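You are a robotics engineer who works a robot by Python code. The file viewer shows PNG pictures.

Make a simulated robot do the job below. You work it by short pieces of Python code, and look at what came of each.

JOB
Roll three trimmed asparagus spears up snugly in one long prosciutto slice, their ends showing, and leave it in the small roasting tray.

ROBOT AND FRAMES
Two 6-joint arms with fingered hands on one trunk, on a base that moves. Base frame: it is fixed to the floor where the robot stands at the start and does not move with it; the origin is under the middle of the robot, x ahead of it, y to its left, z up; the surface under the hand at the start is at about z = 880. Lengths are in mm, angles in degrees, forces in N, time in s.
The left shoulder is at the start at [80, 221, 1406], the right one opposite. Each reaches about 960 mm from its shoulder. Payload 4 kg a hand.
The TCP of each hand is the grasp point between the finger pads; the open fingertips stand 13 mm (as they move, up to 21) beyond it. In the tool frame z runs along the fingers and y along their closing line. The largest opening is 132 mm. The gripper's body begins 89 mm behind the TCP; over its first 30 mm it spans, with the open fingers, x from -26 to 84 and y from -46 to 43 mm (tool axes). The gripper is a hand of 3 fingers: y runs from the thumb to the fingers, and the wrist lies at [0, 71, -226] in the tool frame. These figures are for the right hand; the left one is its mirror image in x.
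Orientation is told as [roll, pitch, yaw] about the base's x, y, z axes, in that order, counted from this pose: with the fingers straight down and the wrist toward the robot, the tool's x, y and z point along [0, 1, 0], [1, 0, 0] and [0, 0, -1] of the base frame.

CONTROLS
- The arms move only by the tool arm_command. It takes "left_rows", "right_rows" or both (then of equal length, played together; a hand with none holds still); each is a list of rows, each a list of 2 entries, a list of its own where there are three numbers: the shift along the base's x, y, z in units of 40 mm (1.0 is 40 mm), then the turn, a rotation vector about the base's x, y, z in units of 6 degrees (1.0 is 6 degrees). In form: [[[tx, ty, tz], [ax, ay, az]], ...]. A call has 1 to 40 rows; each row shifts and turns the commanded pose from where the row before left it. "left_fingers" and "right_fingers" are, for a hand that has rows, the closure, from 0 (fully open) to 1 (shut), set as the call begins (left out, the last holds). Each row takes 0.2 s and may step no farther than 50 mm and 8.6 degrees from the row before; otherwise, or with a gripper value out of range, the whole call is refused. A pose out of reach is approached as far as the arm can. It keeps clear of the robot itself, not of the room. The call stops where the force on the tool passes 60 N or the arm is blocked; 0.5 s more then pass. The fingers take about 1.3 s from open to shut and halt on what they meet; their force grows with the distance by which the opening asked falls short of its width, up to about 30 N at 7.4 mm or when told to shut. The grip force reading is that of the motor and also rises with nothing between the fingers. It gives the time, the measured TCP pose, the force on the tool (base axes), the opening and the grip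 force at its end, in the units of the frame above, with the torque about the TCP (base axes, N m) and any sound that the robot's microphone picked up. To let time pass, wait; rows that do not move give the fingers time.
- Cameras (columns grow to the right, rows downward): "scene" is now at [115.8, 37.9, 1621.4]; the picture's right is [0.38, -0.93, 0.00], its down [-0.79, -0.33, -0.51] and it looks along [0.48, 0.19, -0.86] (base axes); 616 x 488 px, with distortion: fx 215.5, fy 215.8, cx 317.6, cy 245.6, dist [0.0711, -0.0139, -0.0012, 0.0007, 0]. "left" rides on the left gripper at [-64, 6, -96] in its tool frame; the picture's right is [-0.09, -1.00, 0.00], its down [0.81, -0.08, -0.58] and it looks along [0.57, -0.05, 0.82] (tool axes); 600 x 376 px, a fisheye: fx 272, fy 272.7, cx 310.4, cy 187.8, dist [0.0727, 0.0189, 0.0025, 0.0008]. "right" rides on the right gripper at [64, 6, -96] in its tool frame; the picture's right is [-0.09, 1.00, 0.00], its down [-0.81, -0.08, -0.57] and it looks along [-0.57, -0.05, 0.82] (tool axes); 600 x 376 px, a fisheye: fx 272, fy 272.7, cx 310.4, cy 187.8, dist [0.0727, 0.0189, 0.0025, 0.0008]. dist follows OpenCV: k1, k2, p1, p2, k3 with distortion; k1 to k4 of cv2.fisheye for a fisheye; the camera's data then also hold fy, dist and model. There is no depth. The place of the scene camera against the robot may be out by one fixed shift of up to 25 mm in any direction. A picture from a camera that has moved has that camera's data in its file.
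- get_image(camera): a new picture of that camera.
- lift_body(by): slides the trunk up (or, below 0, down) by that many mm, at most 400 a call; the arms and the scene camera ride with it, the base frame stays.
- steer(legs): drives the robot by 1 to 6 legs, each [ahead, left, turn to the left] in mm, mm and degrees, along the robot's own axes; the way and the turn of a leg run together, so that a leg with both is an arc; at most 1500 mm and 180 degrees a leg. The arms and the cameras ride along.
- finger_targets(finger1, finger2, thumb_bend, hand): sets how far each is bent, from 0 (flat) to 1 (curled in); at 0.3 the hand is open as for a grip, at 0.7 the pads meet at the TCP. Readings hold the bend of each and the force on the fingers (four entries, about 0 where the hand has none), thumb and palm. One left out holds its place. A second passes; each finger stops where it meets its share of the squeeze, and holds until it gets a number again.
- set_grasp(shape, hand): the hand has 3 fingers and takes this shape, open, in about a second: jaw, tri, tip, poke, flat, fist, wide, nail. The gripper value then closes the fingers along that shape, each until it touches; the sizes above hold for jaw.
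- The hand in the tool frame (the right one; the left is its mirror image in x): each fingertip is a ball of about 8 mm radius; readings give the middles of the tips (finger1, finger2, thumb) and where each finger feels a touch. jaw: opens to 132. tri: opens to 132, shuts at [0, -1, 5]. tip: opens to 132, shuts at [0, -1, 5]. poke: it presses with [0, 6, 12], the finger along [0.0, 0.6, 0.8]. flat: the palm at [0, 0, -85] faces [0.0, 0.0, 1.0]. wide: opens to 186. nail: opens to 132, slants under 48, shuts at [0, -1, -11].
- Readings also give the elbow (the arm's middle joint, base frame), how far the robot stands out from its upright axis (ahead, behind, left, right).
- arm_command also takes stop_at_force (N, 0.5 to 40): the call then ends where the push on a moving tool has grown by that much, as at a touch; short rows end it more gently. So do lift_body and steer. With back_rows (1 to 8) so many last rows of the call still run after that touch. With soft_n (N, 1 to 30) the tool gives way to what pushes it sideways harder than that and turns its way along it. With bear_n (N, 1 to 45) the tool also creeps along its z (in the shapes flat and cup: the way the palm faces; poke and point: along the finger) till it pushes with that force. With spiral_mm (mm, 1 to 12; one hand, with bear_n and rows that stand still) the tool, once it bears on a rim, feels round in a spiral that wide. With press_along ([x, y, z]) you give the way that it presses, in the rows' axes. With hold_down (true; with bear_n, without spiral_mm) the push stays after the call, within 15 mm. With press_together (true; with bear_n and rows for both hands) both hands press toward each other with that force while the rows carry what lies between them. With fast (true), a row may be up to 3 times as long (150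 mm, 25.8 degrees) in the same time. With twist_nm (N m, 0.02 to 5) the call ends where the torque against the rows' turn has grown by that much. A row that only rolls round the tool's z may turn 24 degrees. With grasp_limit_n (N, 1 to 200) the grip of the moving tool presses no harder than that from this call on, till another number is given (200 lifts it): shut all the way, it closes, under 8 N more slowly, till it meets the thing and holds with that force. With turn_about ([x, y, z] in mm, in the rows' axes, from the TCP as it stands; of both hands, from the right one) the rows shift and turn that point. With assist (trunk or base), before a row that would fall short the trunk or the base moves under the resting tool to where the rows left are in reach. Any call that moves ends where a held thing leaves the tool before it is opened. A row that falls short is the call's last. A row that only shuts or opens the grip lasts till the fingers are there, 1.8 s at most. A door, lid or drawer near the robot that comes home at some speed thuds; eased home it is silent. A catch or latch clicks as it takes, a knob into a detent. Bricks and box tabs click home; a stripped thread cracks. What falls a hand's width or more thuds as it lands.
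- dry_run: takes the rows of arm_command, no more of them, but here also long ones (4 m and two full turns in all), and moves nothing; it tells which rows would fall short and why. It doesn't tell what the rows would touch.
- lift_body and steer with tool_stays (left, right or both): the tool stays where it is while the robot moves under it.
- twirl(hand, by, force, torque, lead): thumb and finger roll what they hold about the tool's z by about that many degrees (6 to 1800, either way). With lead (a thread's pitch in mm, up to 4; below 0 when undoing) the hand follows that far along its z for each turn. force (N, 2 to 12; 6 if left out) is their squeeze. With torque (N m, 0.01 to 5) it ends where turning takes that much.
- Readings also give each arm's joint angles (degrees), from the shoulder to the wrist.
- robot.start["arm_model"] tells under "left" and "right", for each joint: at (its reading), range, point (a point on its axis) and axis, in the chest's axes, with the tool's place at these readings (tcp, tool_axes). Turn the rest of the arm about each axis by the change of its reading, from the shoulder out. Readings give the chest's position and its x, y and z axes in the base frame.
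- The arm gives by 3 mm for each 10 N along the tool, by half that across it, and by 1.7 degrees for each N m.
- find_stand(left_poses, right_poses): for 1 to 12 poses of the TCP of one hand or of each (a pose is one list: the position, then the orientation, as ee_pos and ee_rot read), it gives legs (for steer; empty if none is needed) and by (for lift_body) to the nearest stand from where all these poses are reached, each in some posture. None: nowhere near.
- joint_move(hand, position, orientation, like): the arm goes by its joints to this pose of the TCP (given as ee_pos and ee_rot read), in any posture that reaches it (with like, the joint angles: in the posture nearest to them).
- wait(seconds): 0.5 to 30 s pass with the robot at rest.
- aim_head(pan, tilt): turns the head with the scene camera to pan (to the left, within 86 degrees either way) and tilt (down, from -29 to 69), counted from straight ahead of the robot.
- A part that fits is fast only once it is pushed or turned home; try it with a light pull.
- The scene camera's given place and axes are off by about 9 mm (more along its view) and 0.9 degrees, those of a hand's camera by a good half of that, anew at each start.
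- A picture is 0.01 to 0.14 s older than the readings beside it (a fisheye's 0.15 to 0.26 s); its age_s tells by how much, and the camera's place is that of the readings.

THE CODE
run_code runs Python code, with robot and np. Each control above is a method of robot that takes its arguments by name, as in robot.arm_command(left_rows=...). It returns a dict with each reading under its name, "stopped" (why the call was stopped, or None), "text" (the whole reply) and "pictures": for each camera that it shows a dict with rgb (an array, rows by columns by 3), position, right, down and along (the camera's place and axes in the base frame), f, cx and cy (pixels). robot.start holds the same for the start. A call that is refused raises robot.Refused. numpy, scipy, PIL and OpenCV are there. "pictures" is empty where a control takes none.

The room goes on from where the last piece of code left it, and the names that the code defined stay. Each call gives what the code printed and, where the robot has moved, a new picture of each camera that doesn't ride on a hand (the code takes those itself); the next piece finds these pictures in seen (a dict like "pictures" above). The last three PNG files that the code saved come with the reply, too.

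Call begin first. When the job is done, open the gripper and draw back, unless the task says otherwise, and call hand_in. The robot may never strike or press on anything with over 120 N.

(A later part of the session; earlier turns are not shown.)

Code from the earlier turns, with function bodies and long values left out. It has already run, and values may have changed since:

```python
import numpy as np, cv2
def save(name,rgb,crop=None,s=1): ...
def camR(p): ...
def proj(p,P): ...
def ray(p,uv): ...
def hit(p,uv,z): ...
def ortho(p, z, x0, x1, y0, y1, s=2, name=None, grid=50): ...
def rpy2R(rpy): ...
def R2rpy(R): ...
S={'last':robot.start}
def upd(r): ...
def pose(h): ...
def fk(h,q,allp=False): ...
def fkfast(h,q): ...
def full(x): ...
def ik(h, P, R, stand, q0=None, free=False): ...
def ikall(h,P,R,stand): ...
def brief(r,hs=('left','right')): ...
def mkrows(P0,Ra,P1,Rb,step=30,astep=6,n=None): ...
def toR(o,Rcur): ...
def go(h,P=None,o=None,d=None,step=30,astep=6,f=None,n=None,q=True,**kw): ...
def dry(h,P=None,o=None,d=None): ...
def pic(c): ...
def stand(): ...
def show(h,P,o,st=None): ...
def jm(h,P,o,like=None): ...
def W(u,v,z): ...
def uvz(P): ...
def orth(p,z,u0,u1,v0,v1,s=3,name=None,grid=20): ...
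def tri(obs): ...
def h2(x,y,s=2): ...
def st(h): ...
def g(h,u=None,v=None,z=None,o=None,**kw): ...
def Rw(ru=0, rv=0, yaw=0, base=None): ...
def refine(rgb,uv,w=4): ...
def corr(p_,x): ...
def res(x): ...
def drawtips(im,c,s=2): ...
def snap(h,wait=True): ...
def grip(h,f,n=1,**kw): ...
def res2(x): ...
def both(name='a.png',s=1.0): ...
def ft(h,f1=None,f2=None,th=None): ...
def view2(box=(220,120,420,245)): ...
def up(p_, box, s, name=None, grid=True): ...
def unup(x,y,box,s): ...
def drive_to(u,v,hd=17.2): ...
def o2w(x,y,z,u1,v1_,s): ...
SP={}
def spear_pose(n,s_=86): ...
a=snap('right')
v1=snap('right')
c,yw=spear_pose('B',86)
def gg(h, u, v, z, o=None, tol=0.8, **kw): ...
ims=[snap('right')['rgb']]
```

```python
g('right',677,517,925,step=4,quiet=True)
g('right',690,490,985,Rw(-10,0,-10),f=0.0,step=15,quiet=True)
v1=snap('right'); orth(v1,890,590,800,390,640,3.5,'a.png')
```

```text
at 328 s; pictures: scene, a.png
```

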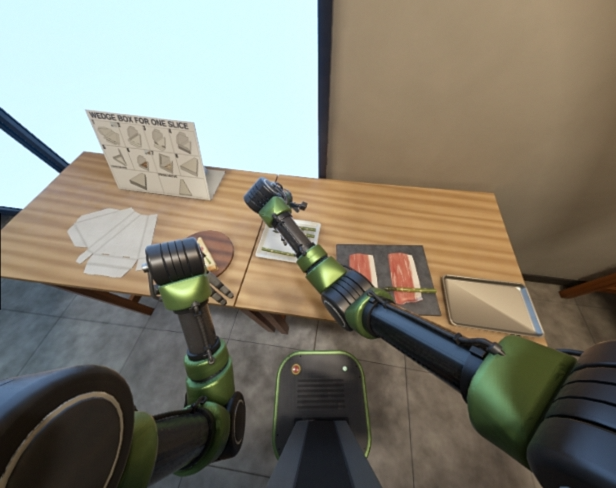

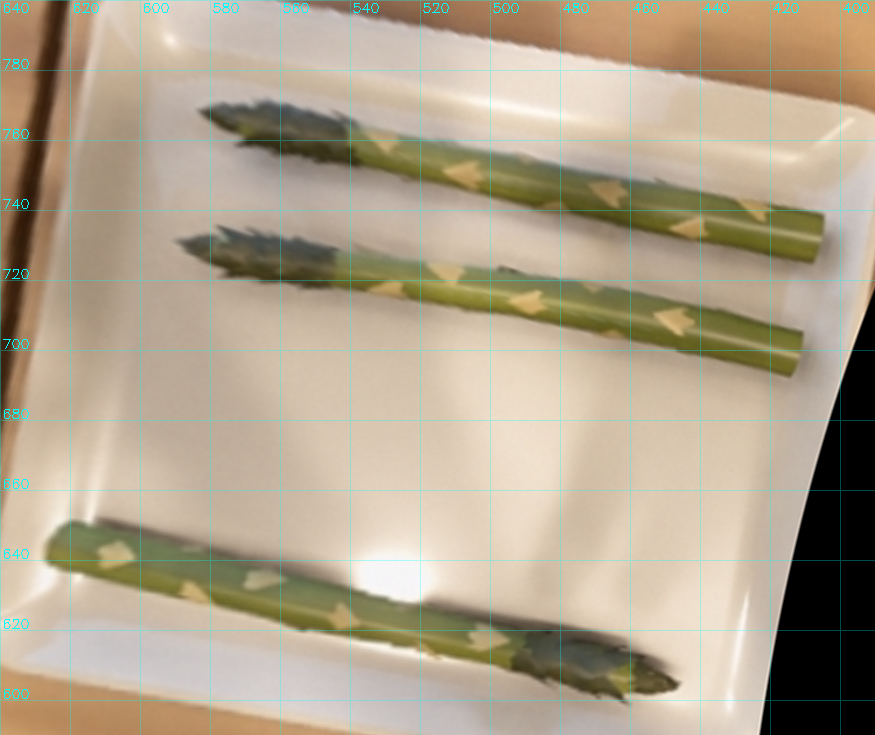

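```python
SP['C']=(np.array([698.7,412,890.]),np.array([731,589.3,890.])); SP['D']=(np.array([731.9,405.9,890.]),np.array([768.4,582.7,890.]))
c,yw=spear_pose('C'); print(c,yw)
gg('right',712.3,497,945,Rw(0,0,yw),f=0.82,step=10,astep=3)
gg('right',712.3,497,918,Rw(0,0,yw),step=4); st('right')
ims=[snap('right')['rgb']]
g('right',712.3,497,894,step=1.5,stop_at_force=1.5)
ims.append(snap('right')['rgb']); save('a.png',np.hstack(ims))
```

```text
[714.11354224 496.60746253 890.        ] -10.324751696839664
right uvz [713.3 498.  917.9] rot [0.0, -0.4, -173.7] F [ 0.1 -0.4  0.3] w 26.1 gf 0.0 ff [0.0, 0.0, 0.0, 0.1, 0.0, 0.0] 
   tips [[690.8, 489.5, 913.6], [696.3, 514.4, 912.6], [734.1, 494.7, 914.0]] q [-36, 33, 0, 62, -30, -68, -129] 
right uvz [713.7 497.1 898.2] rot [0.0, -0.4, -173.7] F [ 0.5 -0.7  0. ] w 23.0 gf 5.0 ff [0.0, 0.0, 0.1, 0.0, 0.1, 0.0] 
   tips [[694.7, 488.3, 893.9], [699.4, 512.2, 894.4], [730.3, 494.2, 895.1]] q [-35, 34, 0, 58, -31, -66, -127] STOP stopped in row 15 (right hand): the force on the tool changed by as much as was asked; the commanded pose now lies on the row's line, as far along as the tool got
at 339 s; pictures: scene, a.png
```

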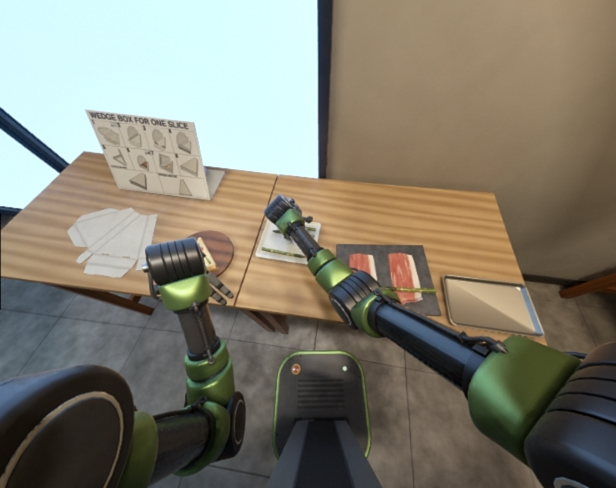

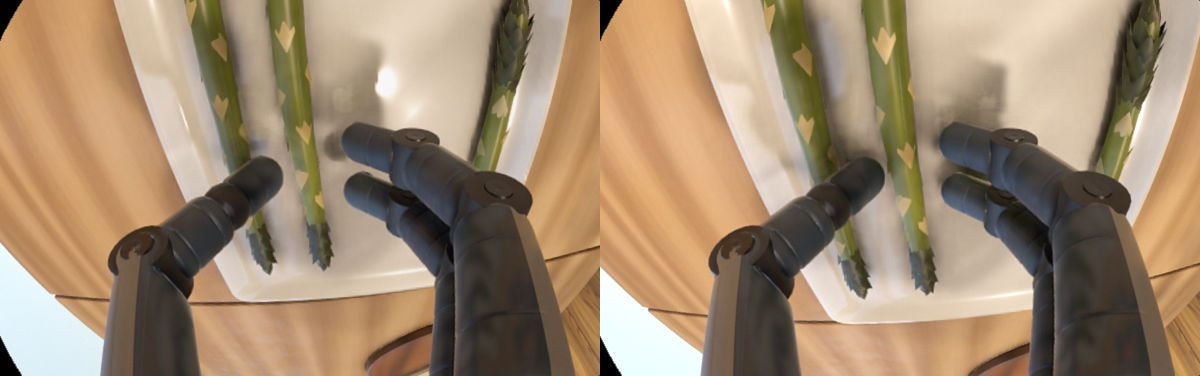

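```python
g('right',713.5,497,899.3,n=2,quiet=True)
grip('right',1.0,n=8,grasp_limit_n=5); st('right')
ims=[snap('right')['rgb']]
g('right',z=915,step=3,quiet=True)
g('right',z=965,step=8)
ims.append(snap('right')['rgb'])
if S['last']['right_width']>8:
    g('right',530,382,975,Rw(0,0,-3),step=12,astep=3,quiet=True)
    drive_to(91,88)
    gg('right',497,80,945,Rw(0,0,-2.5),step=8); st('right')
    ims+= [snap('right')['rgb']]*2
    save('a.png',np.vstack([np.hstack(ims[:2]),np.hstack(ims[2:])]))
else: save('a.png',np.hstack(ims))
```

```text
right uvz [712.  497.3 899.3] rot [0.0, -0.4, -173.7] F [ 0.5  0.3 -1.7] w 10.4 gf 4.9 ff [2.8, 2.6, 0.0, 0.1, 5.3, 0.0] 
   tips [[696.3, 487.8, 894.6], [700.7, 511.9, 895.1], [724.5, 494.4, 894.9]] q [-35, 33, 0, 59, -30, -66, -127] 
right uvz [711.9 497.8 964.9] rot [0.0, -0.4, -173.7] F [-0.1 -0.1 -0.2] w 8.6 gf 4.8 ff [2.5, 2.5, 0.0, 0.0, 5.2, 0.0] 
   tips [[697.2, 488.1, 960.2], [701.9, 512.0, 959.5], [725.4, 495.0, 959.2]] q [-35, 34, 0, 69, -29, -75, -133] 
base [95.  86.9  0. ] (17.2, 1444.1) None
right uvz [496.4  79.1 945.4] rot [0.1, 0.4, -165.3] F [ 0.8  0.9 -1. ] w 8.7 gf 4.7 ff [2.4, 2.6, 0.1, 0.0, 5.1, 0.1] 
   tips [[483.4, 67.3, 940.5], [483.8, 92.0, 940.4], [510.3, 78.3, 939.8]] q [-41, -6, 0, 120, -27, -83, -141]
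at 357 s; pictures: scene, a.png
```

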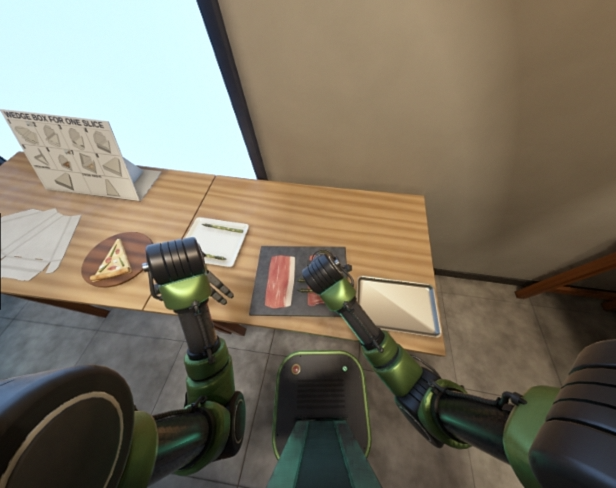

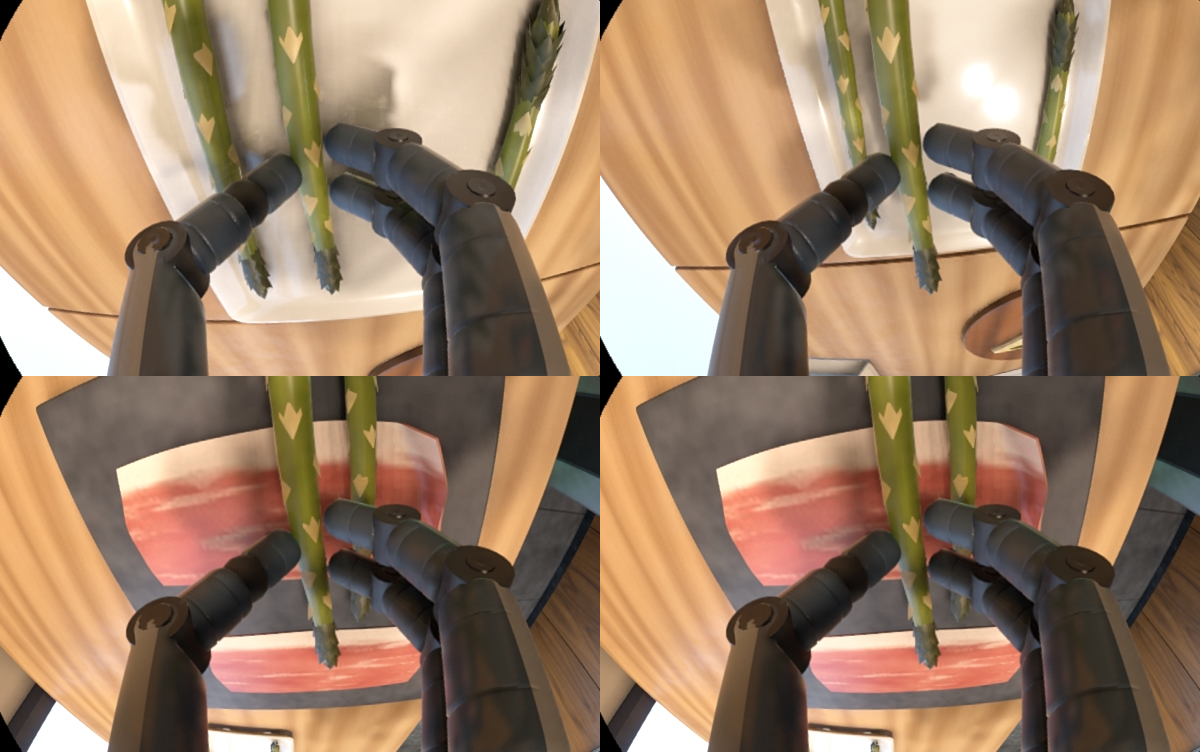

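```python
gg('right',512,80,916,Rw(0,0,-2.5),step=4)
r=g('right',512,80,904,step=1.2,stop_at_force=1.5)
g('right',z=uvz(pose('right')[0])[2]+0.8,n=2,quiet=True)
grip('right',0.87,n=4); st('right')
g('right',z=930,step=3,quiet=True)
g('right',490,85,965,Rw(-5,0,-2),f=0.3,step=8,quiet=True)
g('left',470,330,1010,Rw(0,0,35),quiet=True)
g('left',490,240,955,Rw(-33,0,14),step=15)
a=snap('right'); orth(a,899,400,560,-30,200,4,'b.png')
BOX=(220,125,420,250); save('a.png',view2(BOX))
```

```text
right uvz [511.7  79.9 909.9] rot [-0.1, -0.4, -165.3] F [-0.2  0.1 -0.5] w 8.7 gf 5.4 ff [2.5, 2.7, 0.0, 0.0, 5.5, 0.1] 
   tips [[498.6, 68.1, 905.2], [499.0, 92.8, 905.1], [525.6, 79.1, 904.1]] q [-38, -5, 0, 113, -25, -77, -140] STOP stopped in row 8 (right hand): the force on the tool changed by as much as was asked; the commanded pose now lies on the row's line, as far along as the tool got
right uvz [511.5  79.4 910.4] rot [-0.1, -0.4, -165.3] F [-0.5 -0.  -0.3] w 15.6 gf 0.0 ff [0.0, 0.0, 0.1, 0.1, 0.0, 0.1] 
   tips [[494.1, 68.1, 904.0], [494.7, 91.4, 904.0], [529.7, 78.4, 905.9]] q [-38, -5, 0, 113, -25, -77, -140] 
left uvz [489.7 239.8 956.4] rot [32.9, 0.1, -149.0] F [0.3 0.7 0. ] w 131.7 gf 0.0 ff [0.0, 0.0, 0.0, 0.1, 0.0, 0.1] 
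   tips [[415.9, 228.7, 945.0], [421.6, 209.2, 958.4], [563.0, 256.3, 953.6]] q [8, -24, 0, 130, 24, -61, -165]
at 373 s; pictures: scene, b.png, a.png
```

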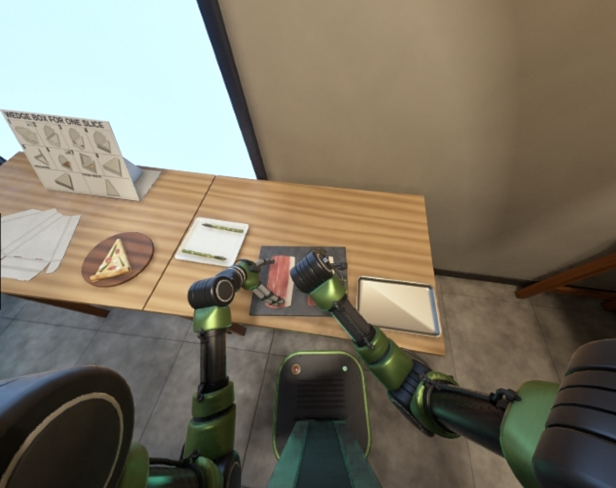

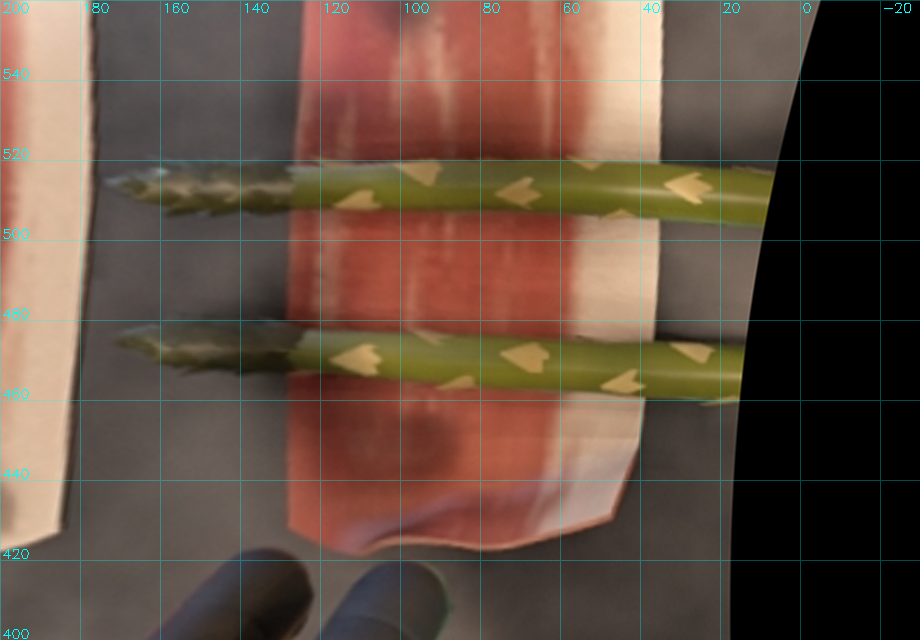

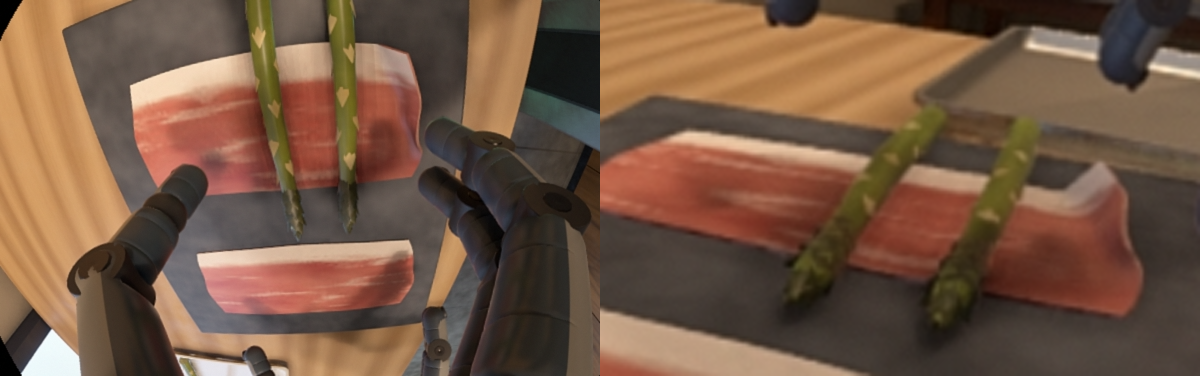

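```python
ft('right',1.0,1.0,0.45); st('right')
def tipgo(h,idx,u,v,z,o=None,exact=False,**kw):
    # place fingertip idx (0,1 fingers; 2 thumb; 'f' middle of fingers) at u,v,z
    t=np.array(S['last'][h+'_fingertips']); t=t[:2].mean(0) if idx=='f' else t[idx]
    t[0]=0 if idx in ('f',2) else t[0]
    R=toR(o,pose(h)[1]); P=uvz(W(u,v,z)-R@t)
    return gg(h,*P,R,**kw) if exact else g(h,*P,R,**kw)
tipgo('right',2,533,77,930,Rw(0,0,-2.5),exact=True,step=8)
tipgo('right',2,533,77,905,exact=True,step=3); st('right')
tipgo('right',2,514,77,905,step=1.5)
ims=[view2(BOX)]; save('a.png',np.vstack(ims))
```

```text
right uvz [489.   86.3 965.8] rot [5.0, 0.2, -165.2] F [-0.2  0.2 -0.3] w 74.3 gf 0.1 ff [0.1, 0.1, 0.0, 0.1, 0.0, 0.0] 
   tips [[450.9, 76.0, 961.3], [451.1, 99.4, 959.0], [539.7, 84.4, 961.9]] q [-44, -3, 0, 120, -31, -90, -143] 
right uvz [482.3  79.4 909.2] rot [0.2, 0.1, -165.7] F [-0.6 -0.1  0.4] w 32.6 gf 0.0 ff [0.0, 0.0, 0.1, 0.1, 0.0, 0.0] 
   tips [[504.5, 65.7, 942.2], [506.1, 90.4, 942.1], [532.9, 77.4, 905.2]] q [-42, -9, 0, 116, -28, -78, -136] 
right uvz [464.8  80.7 909.2] rot [0.3, 0.2, -165.9] F [ 0.7 -0.   0.4] w 40.1 gf 0.0 ff [0.0, 0.1, 0.1, 0.1, 0.0, 0.0] 
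   tips [[485.7, 67.9, 951.1], [488.1, 92.4, 951.5], [515.5, 78.5, 905.3]] q [-45, -10, 0, 118, -29, -79, -134]
at 384 s; pictures: scene, a.png
```

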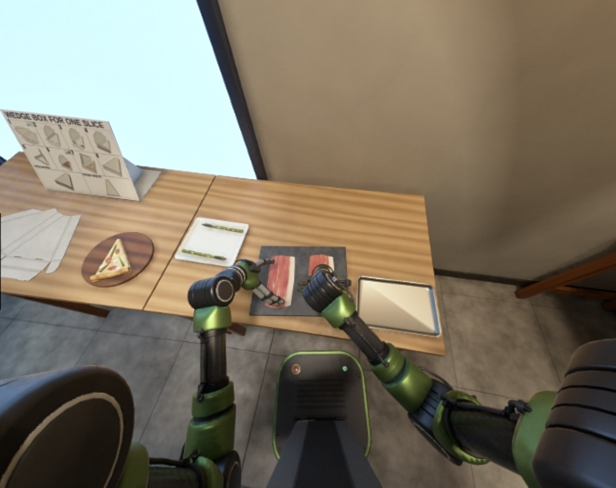

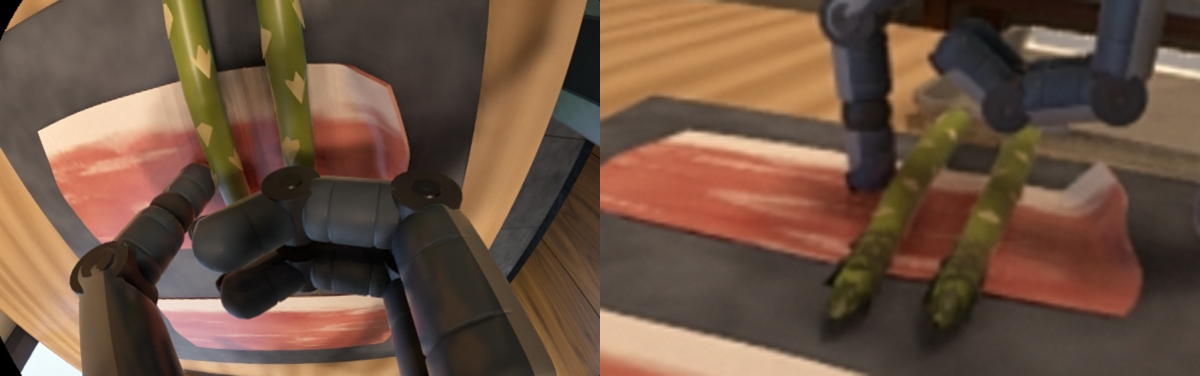

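```python
tipgo('right',2,496.5,77,905,step=1.2)
ims=[view2(BOX)]
tipgo('right',2,502,77,908,n=3,quiet=True)
g('right',z=945,step=5,quiet=True)
g('right',480,88,965,Rw(-5,0,-2),f=0.2,step=8,grasp_limit_n=200,quiet=True)
a=snap('right'); orth(a,899,400,560,-30,200,4,'b.png'); ims.append(view2(BOX)); save('a.png',np.vstack(ims))
```

```text
right uvz [444.2  79.6 910.2] rot [0.1, 0.2, -165.7] F [ 0.1  0.8 -0.5] w 41.5 gf 0.1 ff [0.0, 0.1, 0.0, 0.0, 0.0, 0.1] 
   tips [[465.8, 66.3, 953.4], [467.1, 90.6, 952.4], [494.2, 77.1, 907.1]] q [-47, -13, 0, 120, -30, -80, -132]
at 394 s; pictures: scene, b.png, a.png
```

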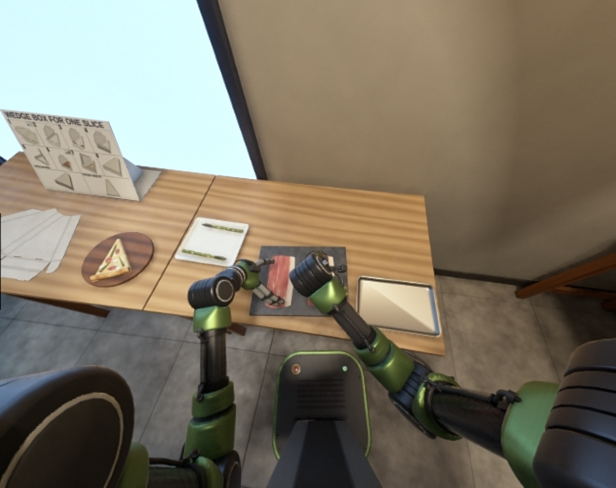

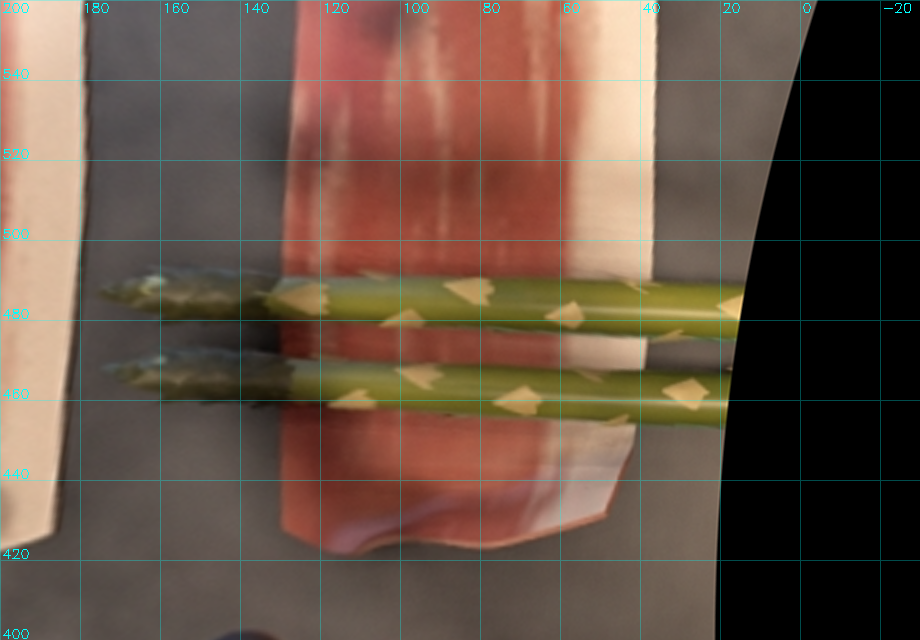

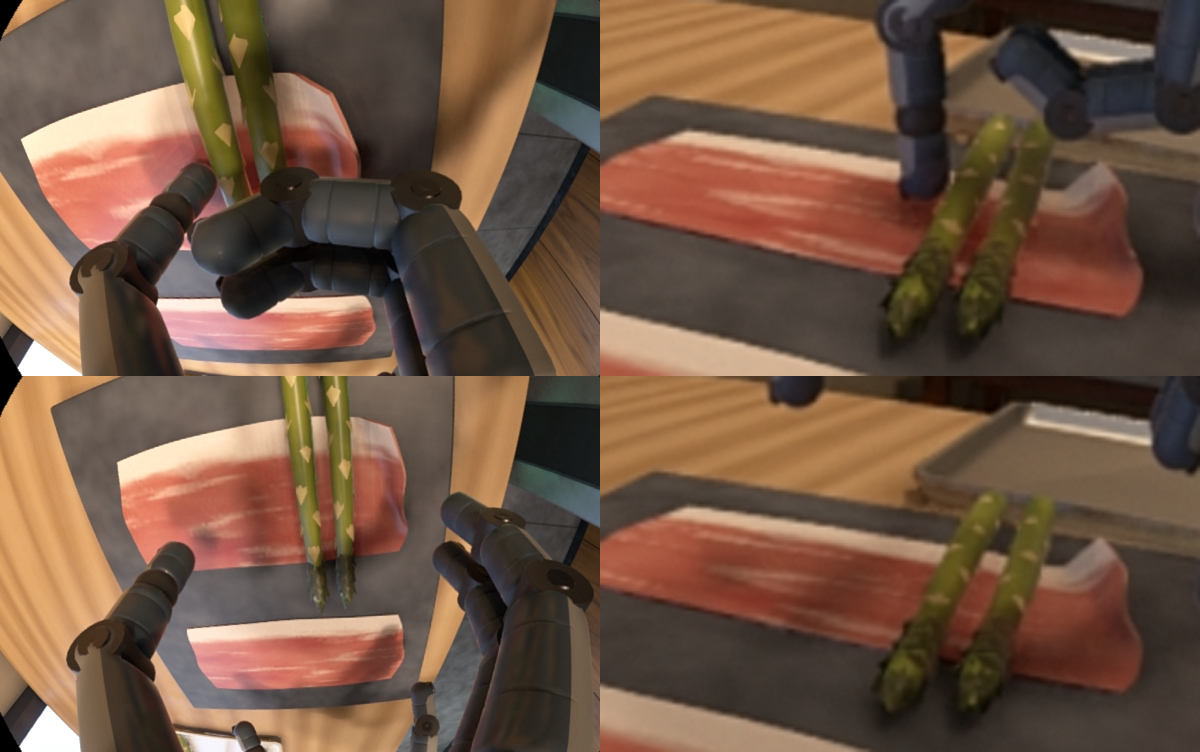

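```python
RS=Rw(0,0,-2.5)
gg('right',474,77,935,RS,f=0.71,step=6)
gg('right',474,77,910.5,RS,step=3); st('right')
g('right',488,77,910.5,RS,step=1.2)
ims=[view2(BOX)]
g('right',486,77,910.5,RS,f=0.76,n=3,grasp_limit_n=2)
g('right',484,77,910.5,RS,f=0.81,n=3)
g('right',483.5,77,910.5,RS,f=0.85,n=4)
ims.append(view2(BOX)); save('a.png',np.vstack(ims))
```

```text
right uvz [473.7  77.2 909.9] rot [0.0, 0.2, -165.5] F [ 0.6  0.1 -0.9] w 37.2 gf 0.1 ff [0.0, 0.0, 0.1, 0.0, 0.0, 0.1] 
   tips [[447.6, 66.0, 904.7], [446.8, 89.9, 905.1], [502.1, 76.1, 906.0]] q [-43, -10, 0, 117, -28, -78, -136] 
right uvz [484.5  77.1 912.3] rot [0.0, -0.4, -165.6] F [ 0.4 -0.5 -0.1] w 37.4 gf 0.0 ff [0.1, 0.1, 0.0, 0.0, 0.1, 0.0] 
   tips [[457.0, 66.2, 908.0], [457.6, 89.8, 907.8], [512.9, 76.0, 908.1]] q [-41, -8, 0, 116, -27, -79, -138] 
   !! short by 3.9
clock: 402.2
left_ee_pos: [398.2, 372.4, 956.5]
left_ee_rot: [33.1, 0.2, -149.1]
left_ft_force: [-0.4, 0.6, -0.3]
left_torque: [0.02, -0.02, -0.02]
left_width: 131.7
left_finger_force: 0.1
left_shape: jaw
left_bend: [0.3, 0.3, 0.3]
left_finger forces: [0.1, 0.0, 0.1, 0.0, 0.1, 0.0]
left_fingertips: [[-12.1, 74.3, 5.6], [12.2, 73.5, 5.4], [-0.1, -75.1, 3.4]]
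left_joint angles: [8.0, -24.3, 0.0, 130
right uvz [487.7  76.7 910.1] rot [0.0, 0.0, -165.5] F [-0.4 -0.3 -0.1] w 32.1 gf 0.1 ff [0.1, 0.2, 0.0, 0.0, 0.0, 0.0] 
   tips [[463.3, 65.3, 905.3], [464.6, 89.3, 905.2], [512.3, 76.1, 906.5]] q [-41, -8, 0, 116, -27, -78, -138] 
right uvz [483.6  78.  910.9] rot [0.0, 0.1, -165.5] F [ 0.1 -1.3 -0.3] w 25.2 gf 0.0 ff [0.5, 0.5, 0.0, 0.1, 1.0, 0.1] 
   tips [[462.0, 66.5, 905.6], [463.3, 90.6, 905.7], [506.4, 77.4, 907.3]] q [-42, -9, 0, 116, -27, -78, -137] 
right uvz [483.1  77.4 911.4] rot [0.0, 0.1, -165.5] F [-1.   0.4  3.6] w 25.6 gf 1.4 ff [1.4, 1.5, 0.0, 0.0, 1.5, 0.1] 
   tips [[462.2, 66.4, 906.5], [464.5, 90.3, 906.7], [503.4, 76.8, 908.2]] q [-41, -9, 0, 116, -27, -78, -137]
at 411 s; pictures: scene, a.png
```

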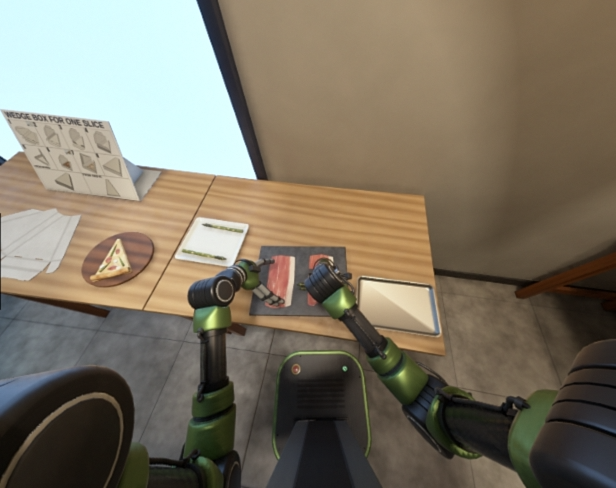

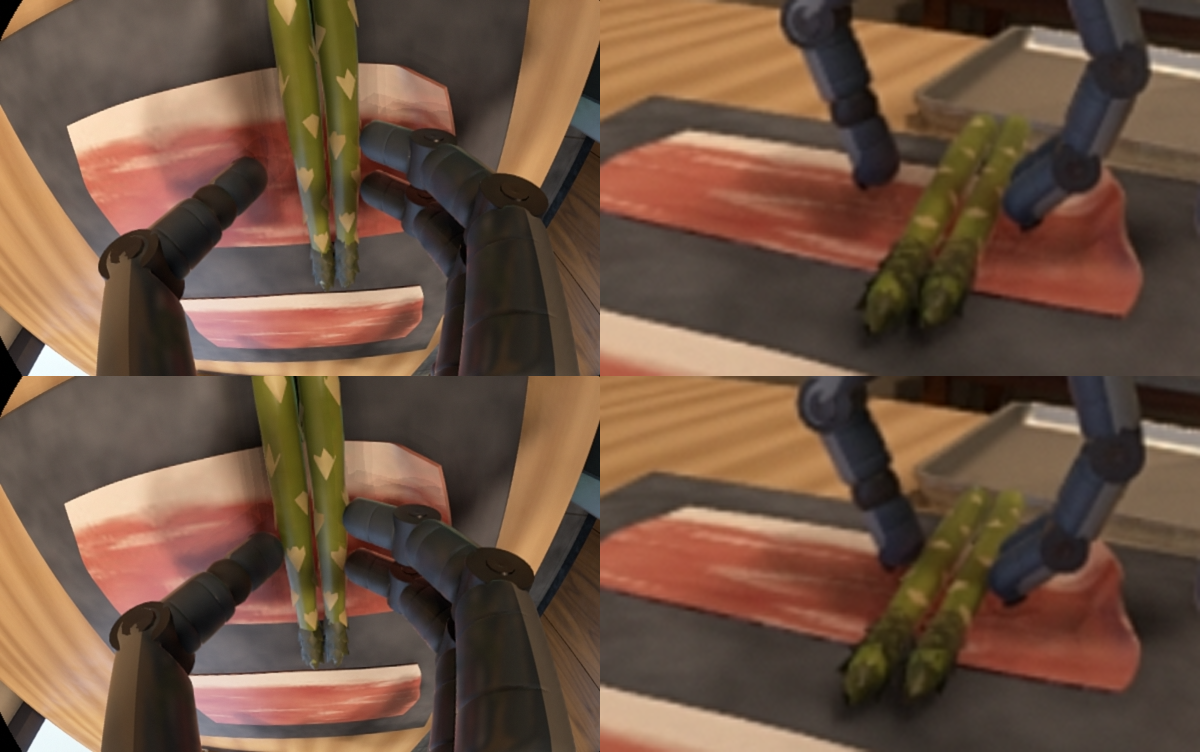

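```python
grip('right',0.74,n=5)
g('right',z=930,step=3,quiet=True)
g('right',483,88,965,Rw(-5,0,-2),f=0.3,step=8,grasp_limit_n=200,quiet=True)
a=snap('right'); orth(a,899,400,560,-30,200,4,'b.png')
g('left',470,330,1010,Rw(0,0,35),step=20,quiet=True)
g('left',460,400,1050,Rw(0,0,50),step=20,quiet=True)
g('right',520,85,990,Rw(0,0,-5),f=0.75,step=15,quiet=True)
drive_to(91,390)
g('right',700,490,985,Rw(-10,0,-10),f=0.0,step=20,quiet=True)
v1=snap('right'); orth(v1,890,590,800,390,640,3,'a.png')
```

```text
base [ 88.6 390.1   0. ] (17.1, 1444.0) None
at 427 s; pictures: scene, b.png, a.png
```

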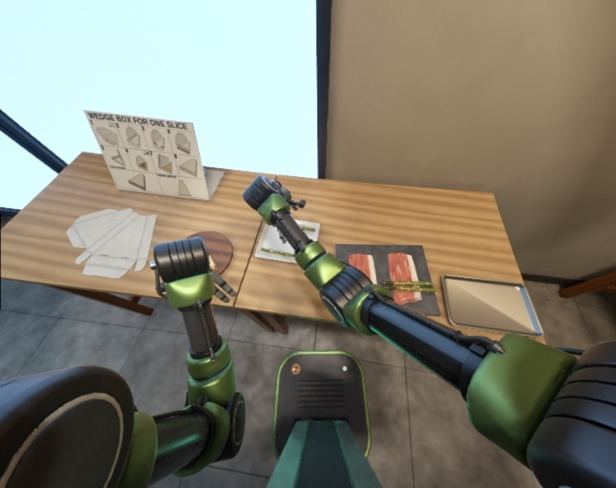

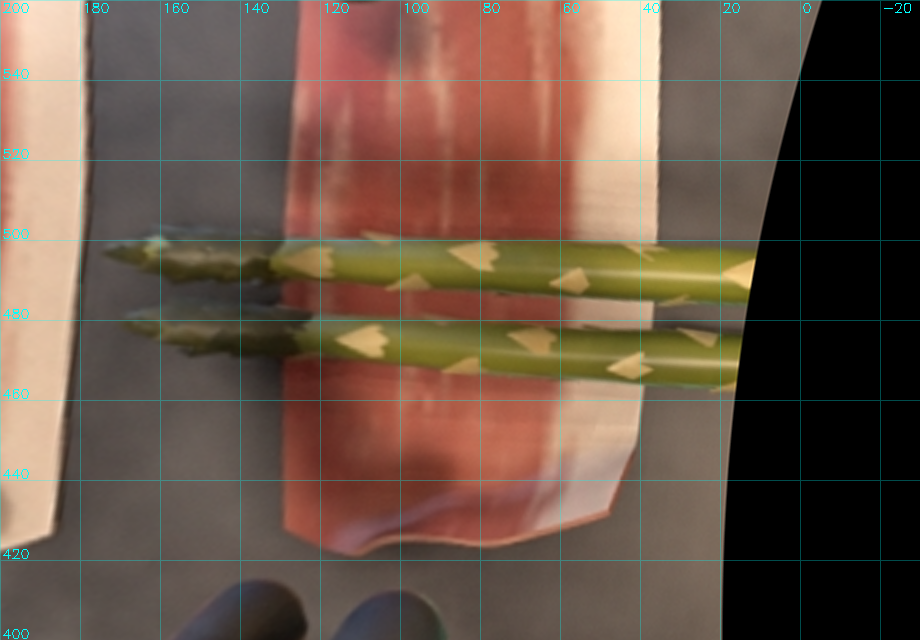

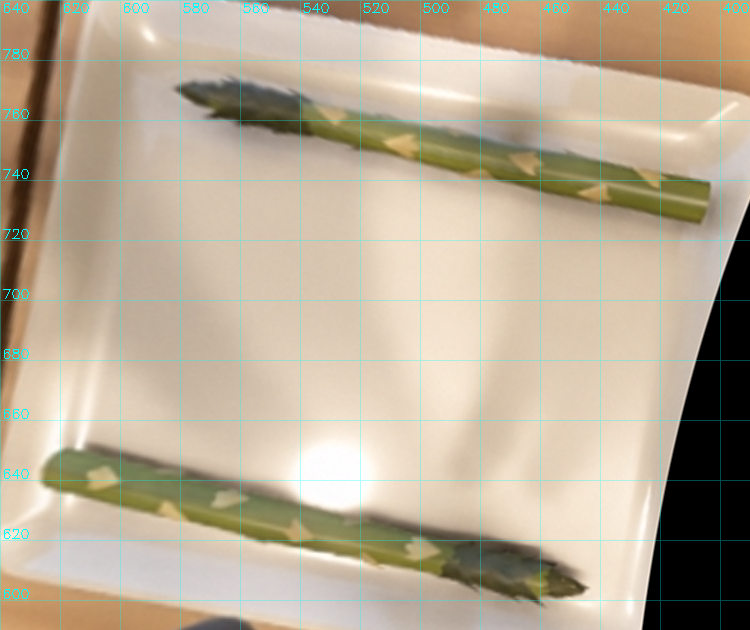

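```python
B0=spear_pose('B',86)
SP['B2']=(np.array([642.5,625.8,890.]),np.array([603.5,443.8,890.]))
c,yw=spear_pose('B2'); yw=(yw+180+180)%360-180; print(c,yw)
RB=Rw(0,8,yw)
gg('right',c[0]+4,c[1],945,RB,f=0.82,step=10,astep=3)
gg('right',c[0]+4,c[1],920,RB,step=4); st('right')
ims=[snap('right')['rgb']]
g('right',c[0]+4,c[1],896,step=1.5,stop_at_force=1.5)
ims.append(snap('right')['rgb']); save('a.png',np.hstack(ims))
```

```text
[624.48049837 541.70899239 890.        ] -12.094757077012105
right uvz [629.4 541.1 919.7] rot [0.0, -7.7, -174.9] F [1.  0.3 0.2] w 22.6 gf 0.0 ff [0.0, 0.0, 0.1, 0.1, 0.0, 0.0] 
   tips [[606.8, 533.6, 917.5], [611.7, 557.1, 917.4], [649.1, 537.1, 912.9]] q [-42, 30, 0, 69, -26, -80, -125] 
right uvz [628.2 541.7 903.4] rot [0.0, -7.6, -174.8] F [-0.2 -0.2  0.4] w 23.4 gf 0.0 ff [0.0, 0.0, 0.1, 0.0, 0.2, 0.0] 
   tips [[605.6, 534.2, 901.2], [610.5, 557.6, 901.1], [647.9, 537.7, 896.7]] q [-42, 30, 0, 66, -26, -77, -124] STOP stopped in row 14 (right hand): the force on the tool changed by as much as was asked; the commanded pose now lies on the row's line, as far along as the tool got
at 439 s; pictures: scene, a.png
```

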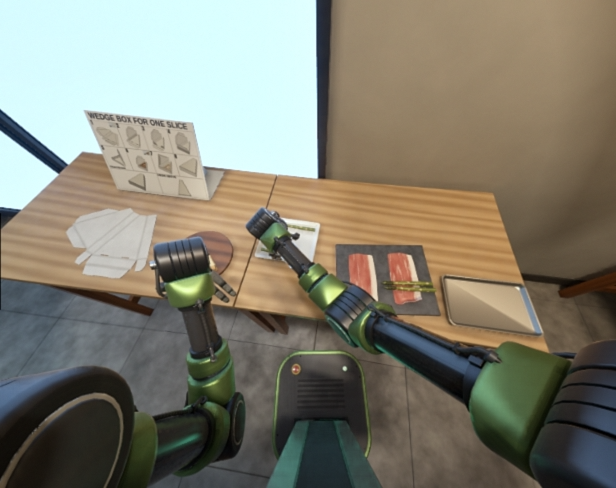

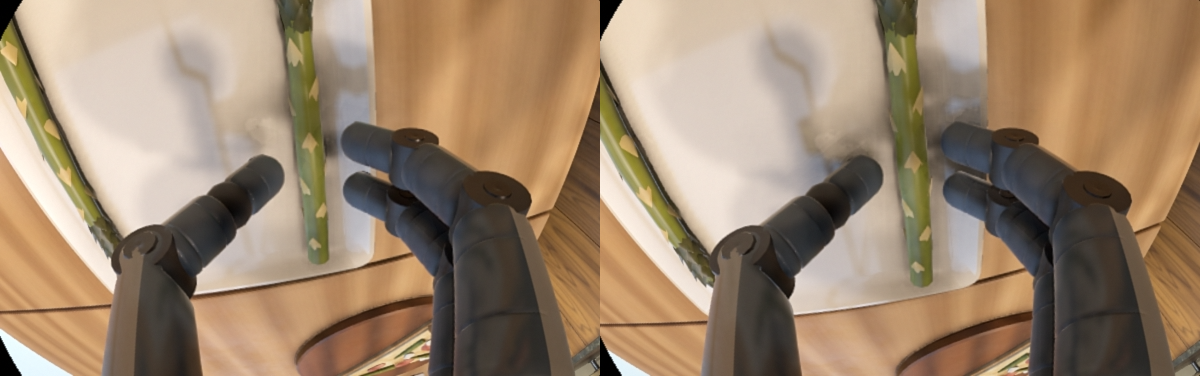

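```python
g('right',636,540,902.5,Rw(0,6,yw),step=1.2,astep=1,quiet=True)
g('right',646,538,901,Rw(0,0,yw),step=1.2,astep=1)
g('right',646,538,897,step=1,stop_at_force=1.5)
ims=[snap('right')['rgb']]
g('right',z=uvz(pose('right')[0])[2]+0.5,n=1,quiet=True)
grip('right',1.0,n=8,grasp_limit_n=4); st('right')
ims.append(snap('right')['rgb']); save('a.png',np.hstack(ims))
```

```text
right uvz [645.5 537.7 902.5] rot [-0.3, -0.2, -175.2] F [-0.8  0.1 -0.7] w 23.7 gf 0.0 ff [0.1, 0.0, 0.0, 0.1, 0.0, 0.1] 
   tips [[623.3, 530.2, 897.6], [628.4, 553.7, 897.6], [665.8, 533.4, 898.4]] q [-43, 28, 0, 67, -33, -73, -121] 
right uvz [646.1 538.3 899.5] rot [-0.3, -0.1, -175.2] F [-0.5  0.1  0. ] w 23.8 gf 0.1 ff [0.0, 0.0, 0.0, 0.0, 0.2, 0.0] 
   tips [[623.9, 530.9, 894.6], [629.0, 554.3, 894.6], [666.5, 534.0, 895.5]] q [-43, 29, 0, 67, -33, -73, -121] STOP stopped in row 5 (right hand): the force on the tool changed by as much as was asked; the commanded pose now lies on the row's line, as far along as the tool got
right uvz [646.  538.2 899.9] rot [-0.3, -0.1, -175.2] F [-0.1  0.4  0. ] w 8.5 gf 4.0 ff [2.7, 2.3, 0.1, 0.0, 4.7, 0.1] 
   tips [[630.9, 529.0, 894.1], [635.8, 552.9, 894.2], [660.6, 535.6, 896.4]] q [-43, 28, 0, 67, -33, -73, -121]
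at 448 s; pictures: scene, a.png
```

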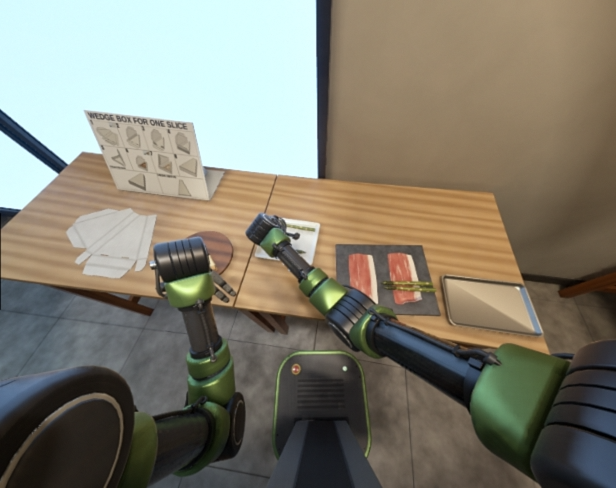

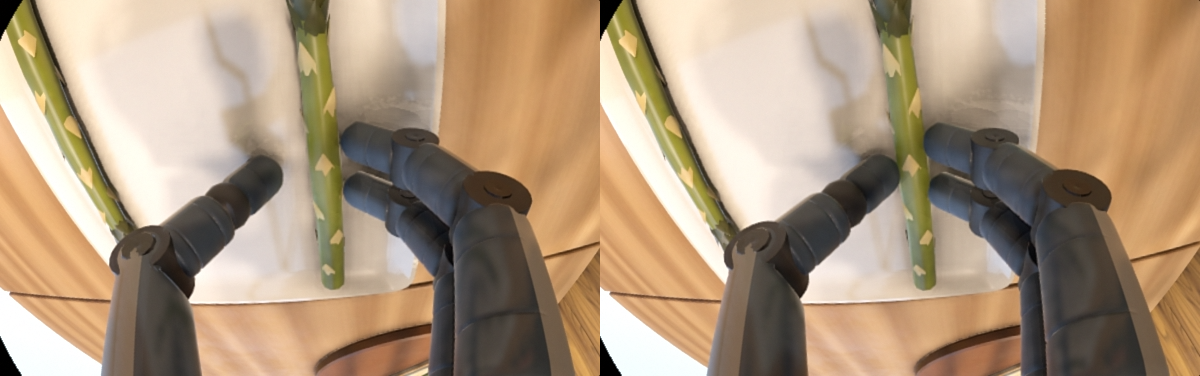

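```python
g('right',z=904,step=2,quiet=True)
gg('right',686,516,904,Rw(0,0,-8.5),step=3,astep=1)
g('right',686,516,897,step=1,stop_at_force=1.5)
grip('right',0.84,n=4)
g('right',z=930,step=3,quiet=True)
SP['D']=(np.array([732.5,404.5,890.]),np.array([770.5,581.8,890.]))
c,yw=spear_pose('D'); print(c,yw)
RB=Rw(0,-3,yw)
gg('right',c[0]-3.5,c[1]+.7,935,RB,f=0.82,step=6,astep=2)
gg('right',c[0]-3.5,c[1]+.7,918,RB,step=3); st('right')
ims=[snap('right')['rgb']]
g('right',c[0]-3.5,c[1]+.7,896,step=1.5,stop_at_force=1.5)
ims.append(snap('right')['rgb']); save('a.png',np.hstack(ims))
```

```text
right uvz [686.1 515.5 900.3] rot [0.2, 0.0, -171.4] F [-0.3 -0.2  0.1] w 9.2 gf 3.8 ff [2.2, 3.0, 0.0, 0.0, 5.3, 0.0] 
   tips [[672.0, 505.8, 895.2], [675.4, 529.1, 895.4], [700.8, 513.8, 896.8]] q [-39, 31, 0, 63, -31, -67, -127] STOP stopped in row 7 (right hand): the force on the tool changed by as much as was asked; the commanded pose now lies on the row's line, as far along as the tool got
[750.52274062 488.59031348 890.        ] -12.096963986321278
right uvz [747.3 490.  916.9] rot [-0.2, 2.8, -175.5] F [ 0.9 -1.   0.7] w 21.3 gf 0.0 ff [0.0, 0.0, 0.0, 0.0, 0.0, 0.0] 
   tips [[727.0, 481.6, 910.2], [730.5, 505.3, 910.6], [767.6, 485.3, 913.5]] q [-34, 37, 0, 55, -33, -64, -126] 
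right uvz [747.5 488.8 901. ] rot [-0.2, 2.7, -175.5] F [0.6 0.2 0.2] w 22.1 gf 0.1 ff [0.2, 0.1, 0.0, 0.0, 0.0, 0.0] 
   tips [[725.7, 481.7, 893.9], [730.7, 504.1, 894.7], [767.7, 484.1, 897.6]] q [-34, 37, 0, 52, -34, -61, -124] STOP stopped in row 14 (right hand): the force on the tool changed by as much as was asked; the commanded pose now lies on the row's line, as far along as the tool got
at 471 s; pictures: scene, a.png
```

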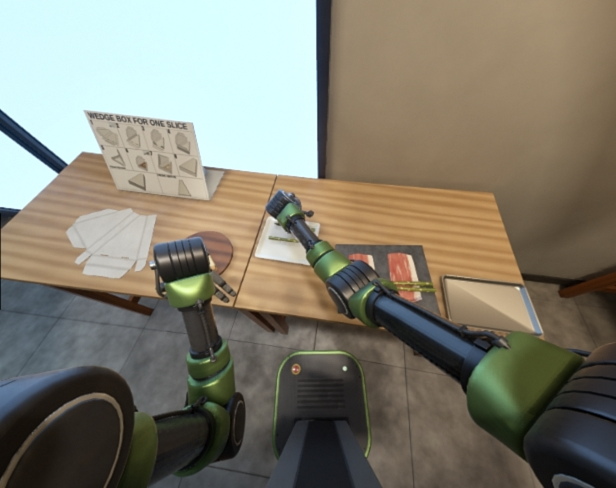

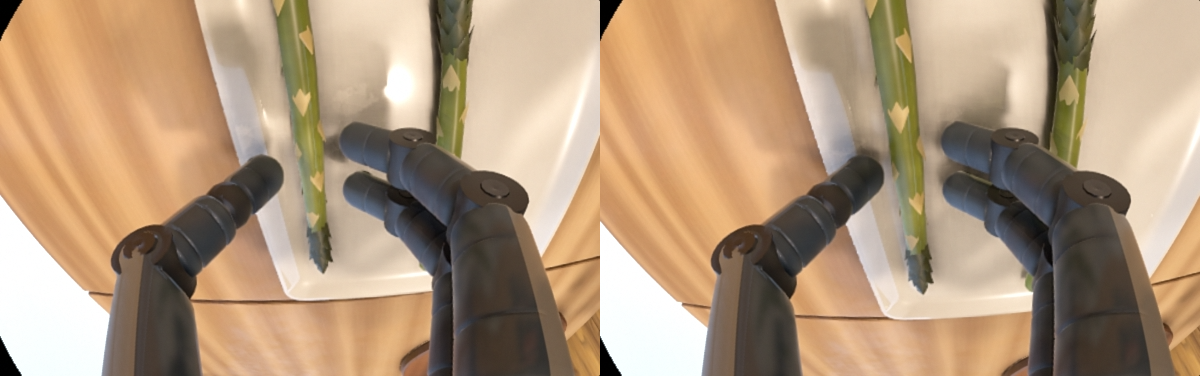

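```python
g('right',742,490,900.5,Rw(0,0,yw),n=5,quiet=True)
g('right',742,490,897,step=1,stop_at_force=1.5)
g('right',z=uvz(pose('right')[0])[2]+0.3,n=1,quiet=True)
grip('right',1.0,n=8,grasp_limit_n=5); st('right')
ims=[snap('right')['rgb']]
g('right',z=915,step=3,quiet=True)
g('right',z=965,step=8)
a=snap('right'); ims.append(a['rgb']); save('a.png',np.hstack(ims)); orth(a,890,590,800,390,640,2,'b.png')
```

```text
right uvz [740.9 491.3 900.6] rot [0.1, 0.3, -174.9] F [-0.5  1.3  0.3] w 22.8 gf 0.0 ff [0.1, 0.0, 0.0, 0.0, 0.1, 0.1] 
   tips [[719.0, 484.0, 894.4], [724.8, 506.9, 895.5], [761.1, 486.9, 896.3]] q [-34, 38, 0, 51, -32, -62, -126] STOP stopped in row 3 (right hand): the force on the tool changed by as much as was asked; the commanded pose now lies on the row's line, as far along as the tool got
right uvz [740.8 491.4 900.6] rot [0.1, 0.3, -174.9] F [-0.1 -0.5 -0.7] w 8.5 gf 4.6 ff [2.9, 3.4, 0.0, 0.1, 6.2, 0.0] 
   tips [[726.0, 481.8, 895.8], [729.0, 505.6, 896.4], [753.3, 488.5, 897.0]] q [-34, 38, 0, 51, -32, -62, -126] 
right uvz [742.2 490.3 963.3] rot [0.1, 0.3, -174.8] F [-0.3 -0.5 -0.1] w 8.5 gf 4.2 ff [3.0, 3.2, 0.0, 0.0, 6.1, 0.0] 
   tips [[727.3, 480.8, 958.5], [730.4, 504.5, 959.1], [754.7, 487.5, 959.7]] q [-34, 37, 0, 63, -29, -72, -132]
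at 480 s; pictures: scene, a.png, b.png
```

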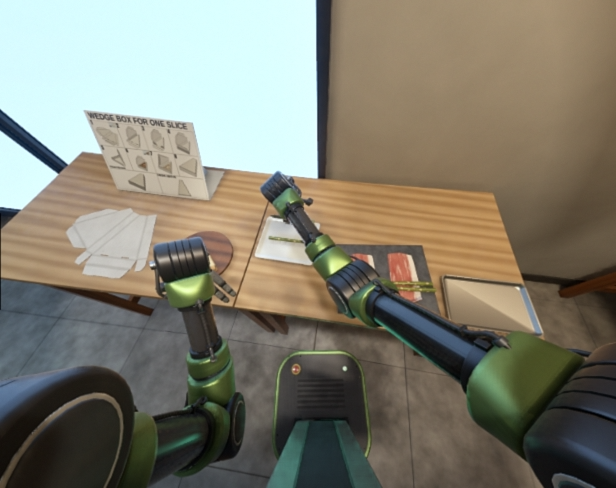

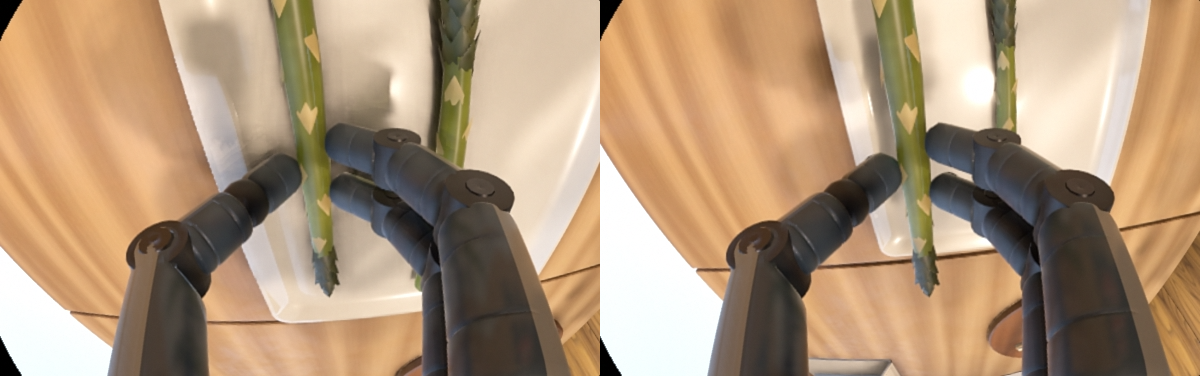

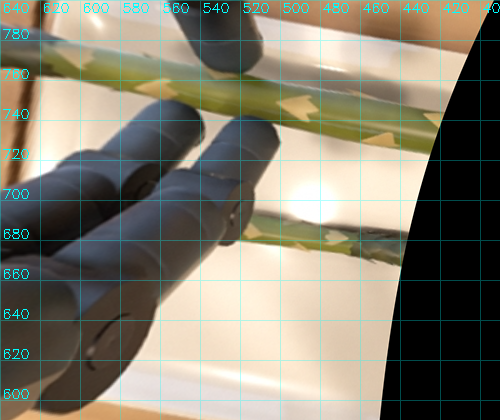

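```python
g('right',530,382,975,Rw(0,0,-3),step=12,astep=3,quiet=True)
drive_to(91,88)
g('left',470,330,1010,Rw(0,0,35),quiet=True)
g('left',490,240,955,Rw(-33,0,14),step=15,quiet=True)
gg('right',520,82,950,RS,step=8)
a=snap('right'); orth(a,899,420,540,0,200,4,'b.png')
gg('right',483,82,932,RS,step=4); st('right')
save('a.png',view2(BOX))
```

```text
base [92.1 82.9  0. ] (17.4, 1444.3) None
left uvz [ 470.6  327.8 1012. ] rot [-0.1, 0.0, -127.9] F [-0.1 -0.2 -0.2] w 131.7 gf 0.0 ff [0.0, 0.1, 0.0, 0.1, 0.0, 0.0] 
   tips [[402.9, 295.0, 1006.4], [417.5, 275.6, 1006.6], [532.0, 371.1, 1008.6]] q [-5, -15, 0, 140, -24, -92, -148] 
   !! short by 3.0
clock: 489.1
left_ee_pos: [354.2, 451.1, 1012.0]
left_ee_rot: [-0.1, 0.0, -127.9]
left_ft_force: [0.0, -0.2, -0.2]
left_torque: [-0.01, 0.01, 0.0]
left_width: 131.7
left_finger_force: 0.0
left_shape: jaw
left_bend: [0.3, 0.3, 0.3]
left_finger forces: [0.0, 0.1, 0.0, 0.1, 0.0, 0.0]
left_fingertips: [[-12.1, 74.3, 5.6], [12.2, 73.5, 5.4], [-0.1, -75.1, 3.4]]
left_joint angles: [-5.2, -15.3, 0.0, 140
right uvz [483.   81.7 932.4] rot [0.0, 0.0, -165.7] F [-0.2  0.2 -0.6] w 7.4 gf 5.1 ff [3.2, 2.7, 0.1, 0.0, 6.1, 0.0] 
   tips [[469.7, 70.6, 925.7], [469.0, 94.6, 926.4], [495.8, 80.9, 928.7]] q [-42, -7, 0, 119, -28, -82, -138]
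at 498 s; pictures: scene, b.png, a.png
```

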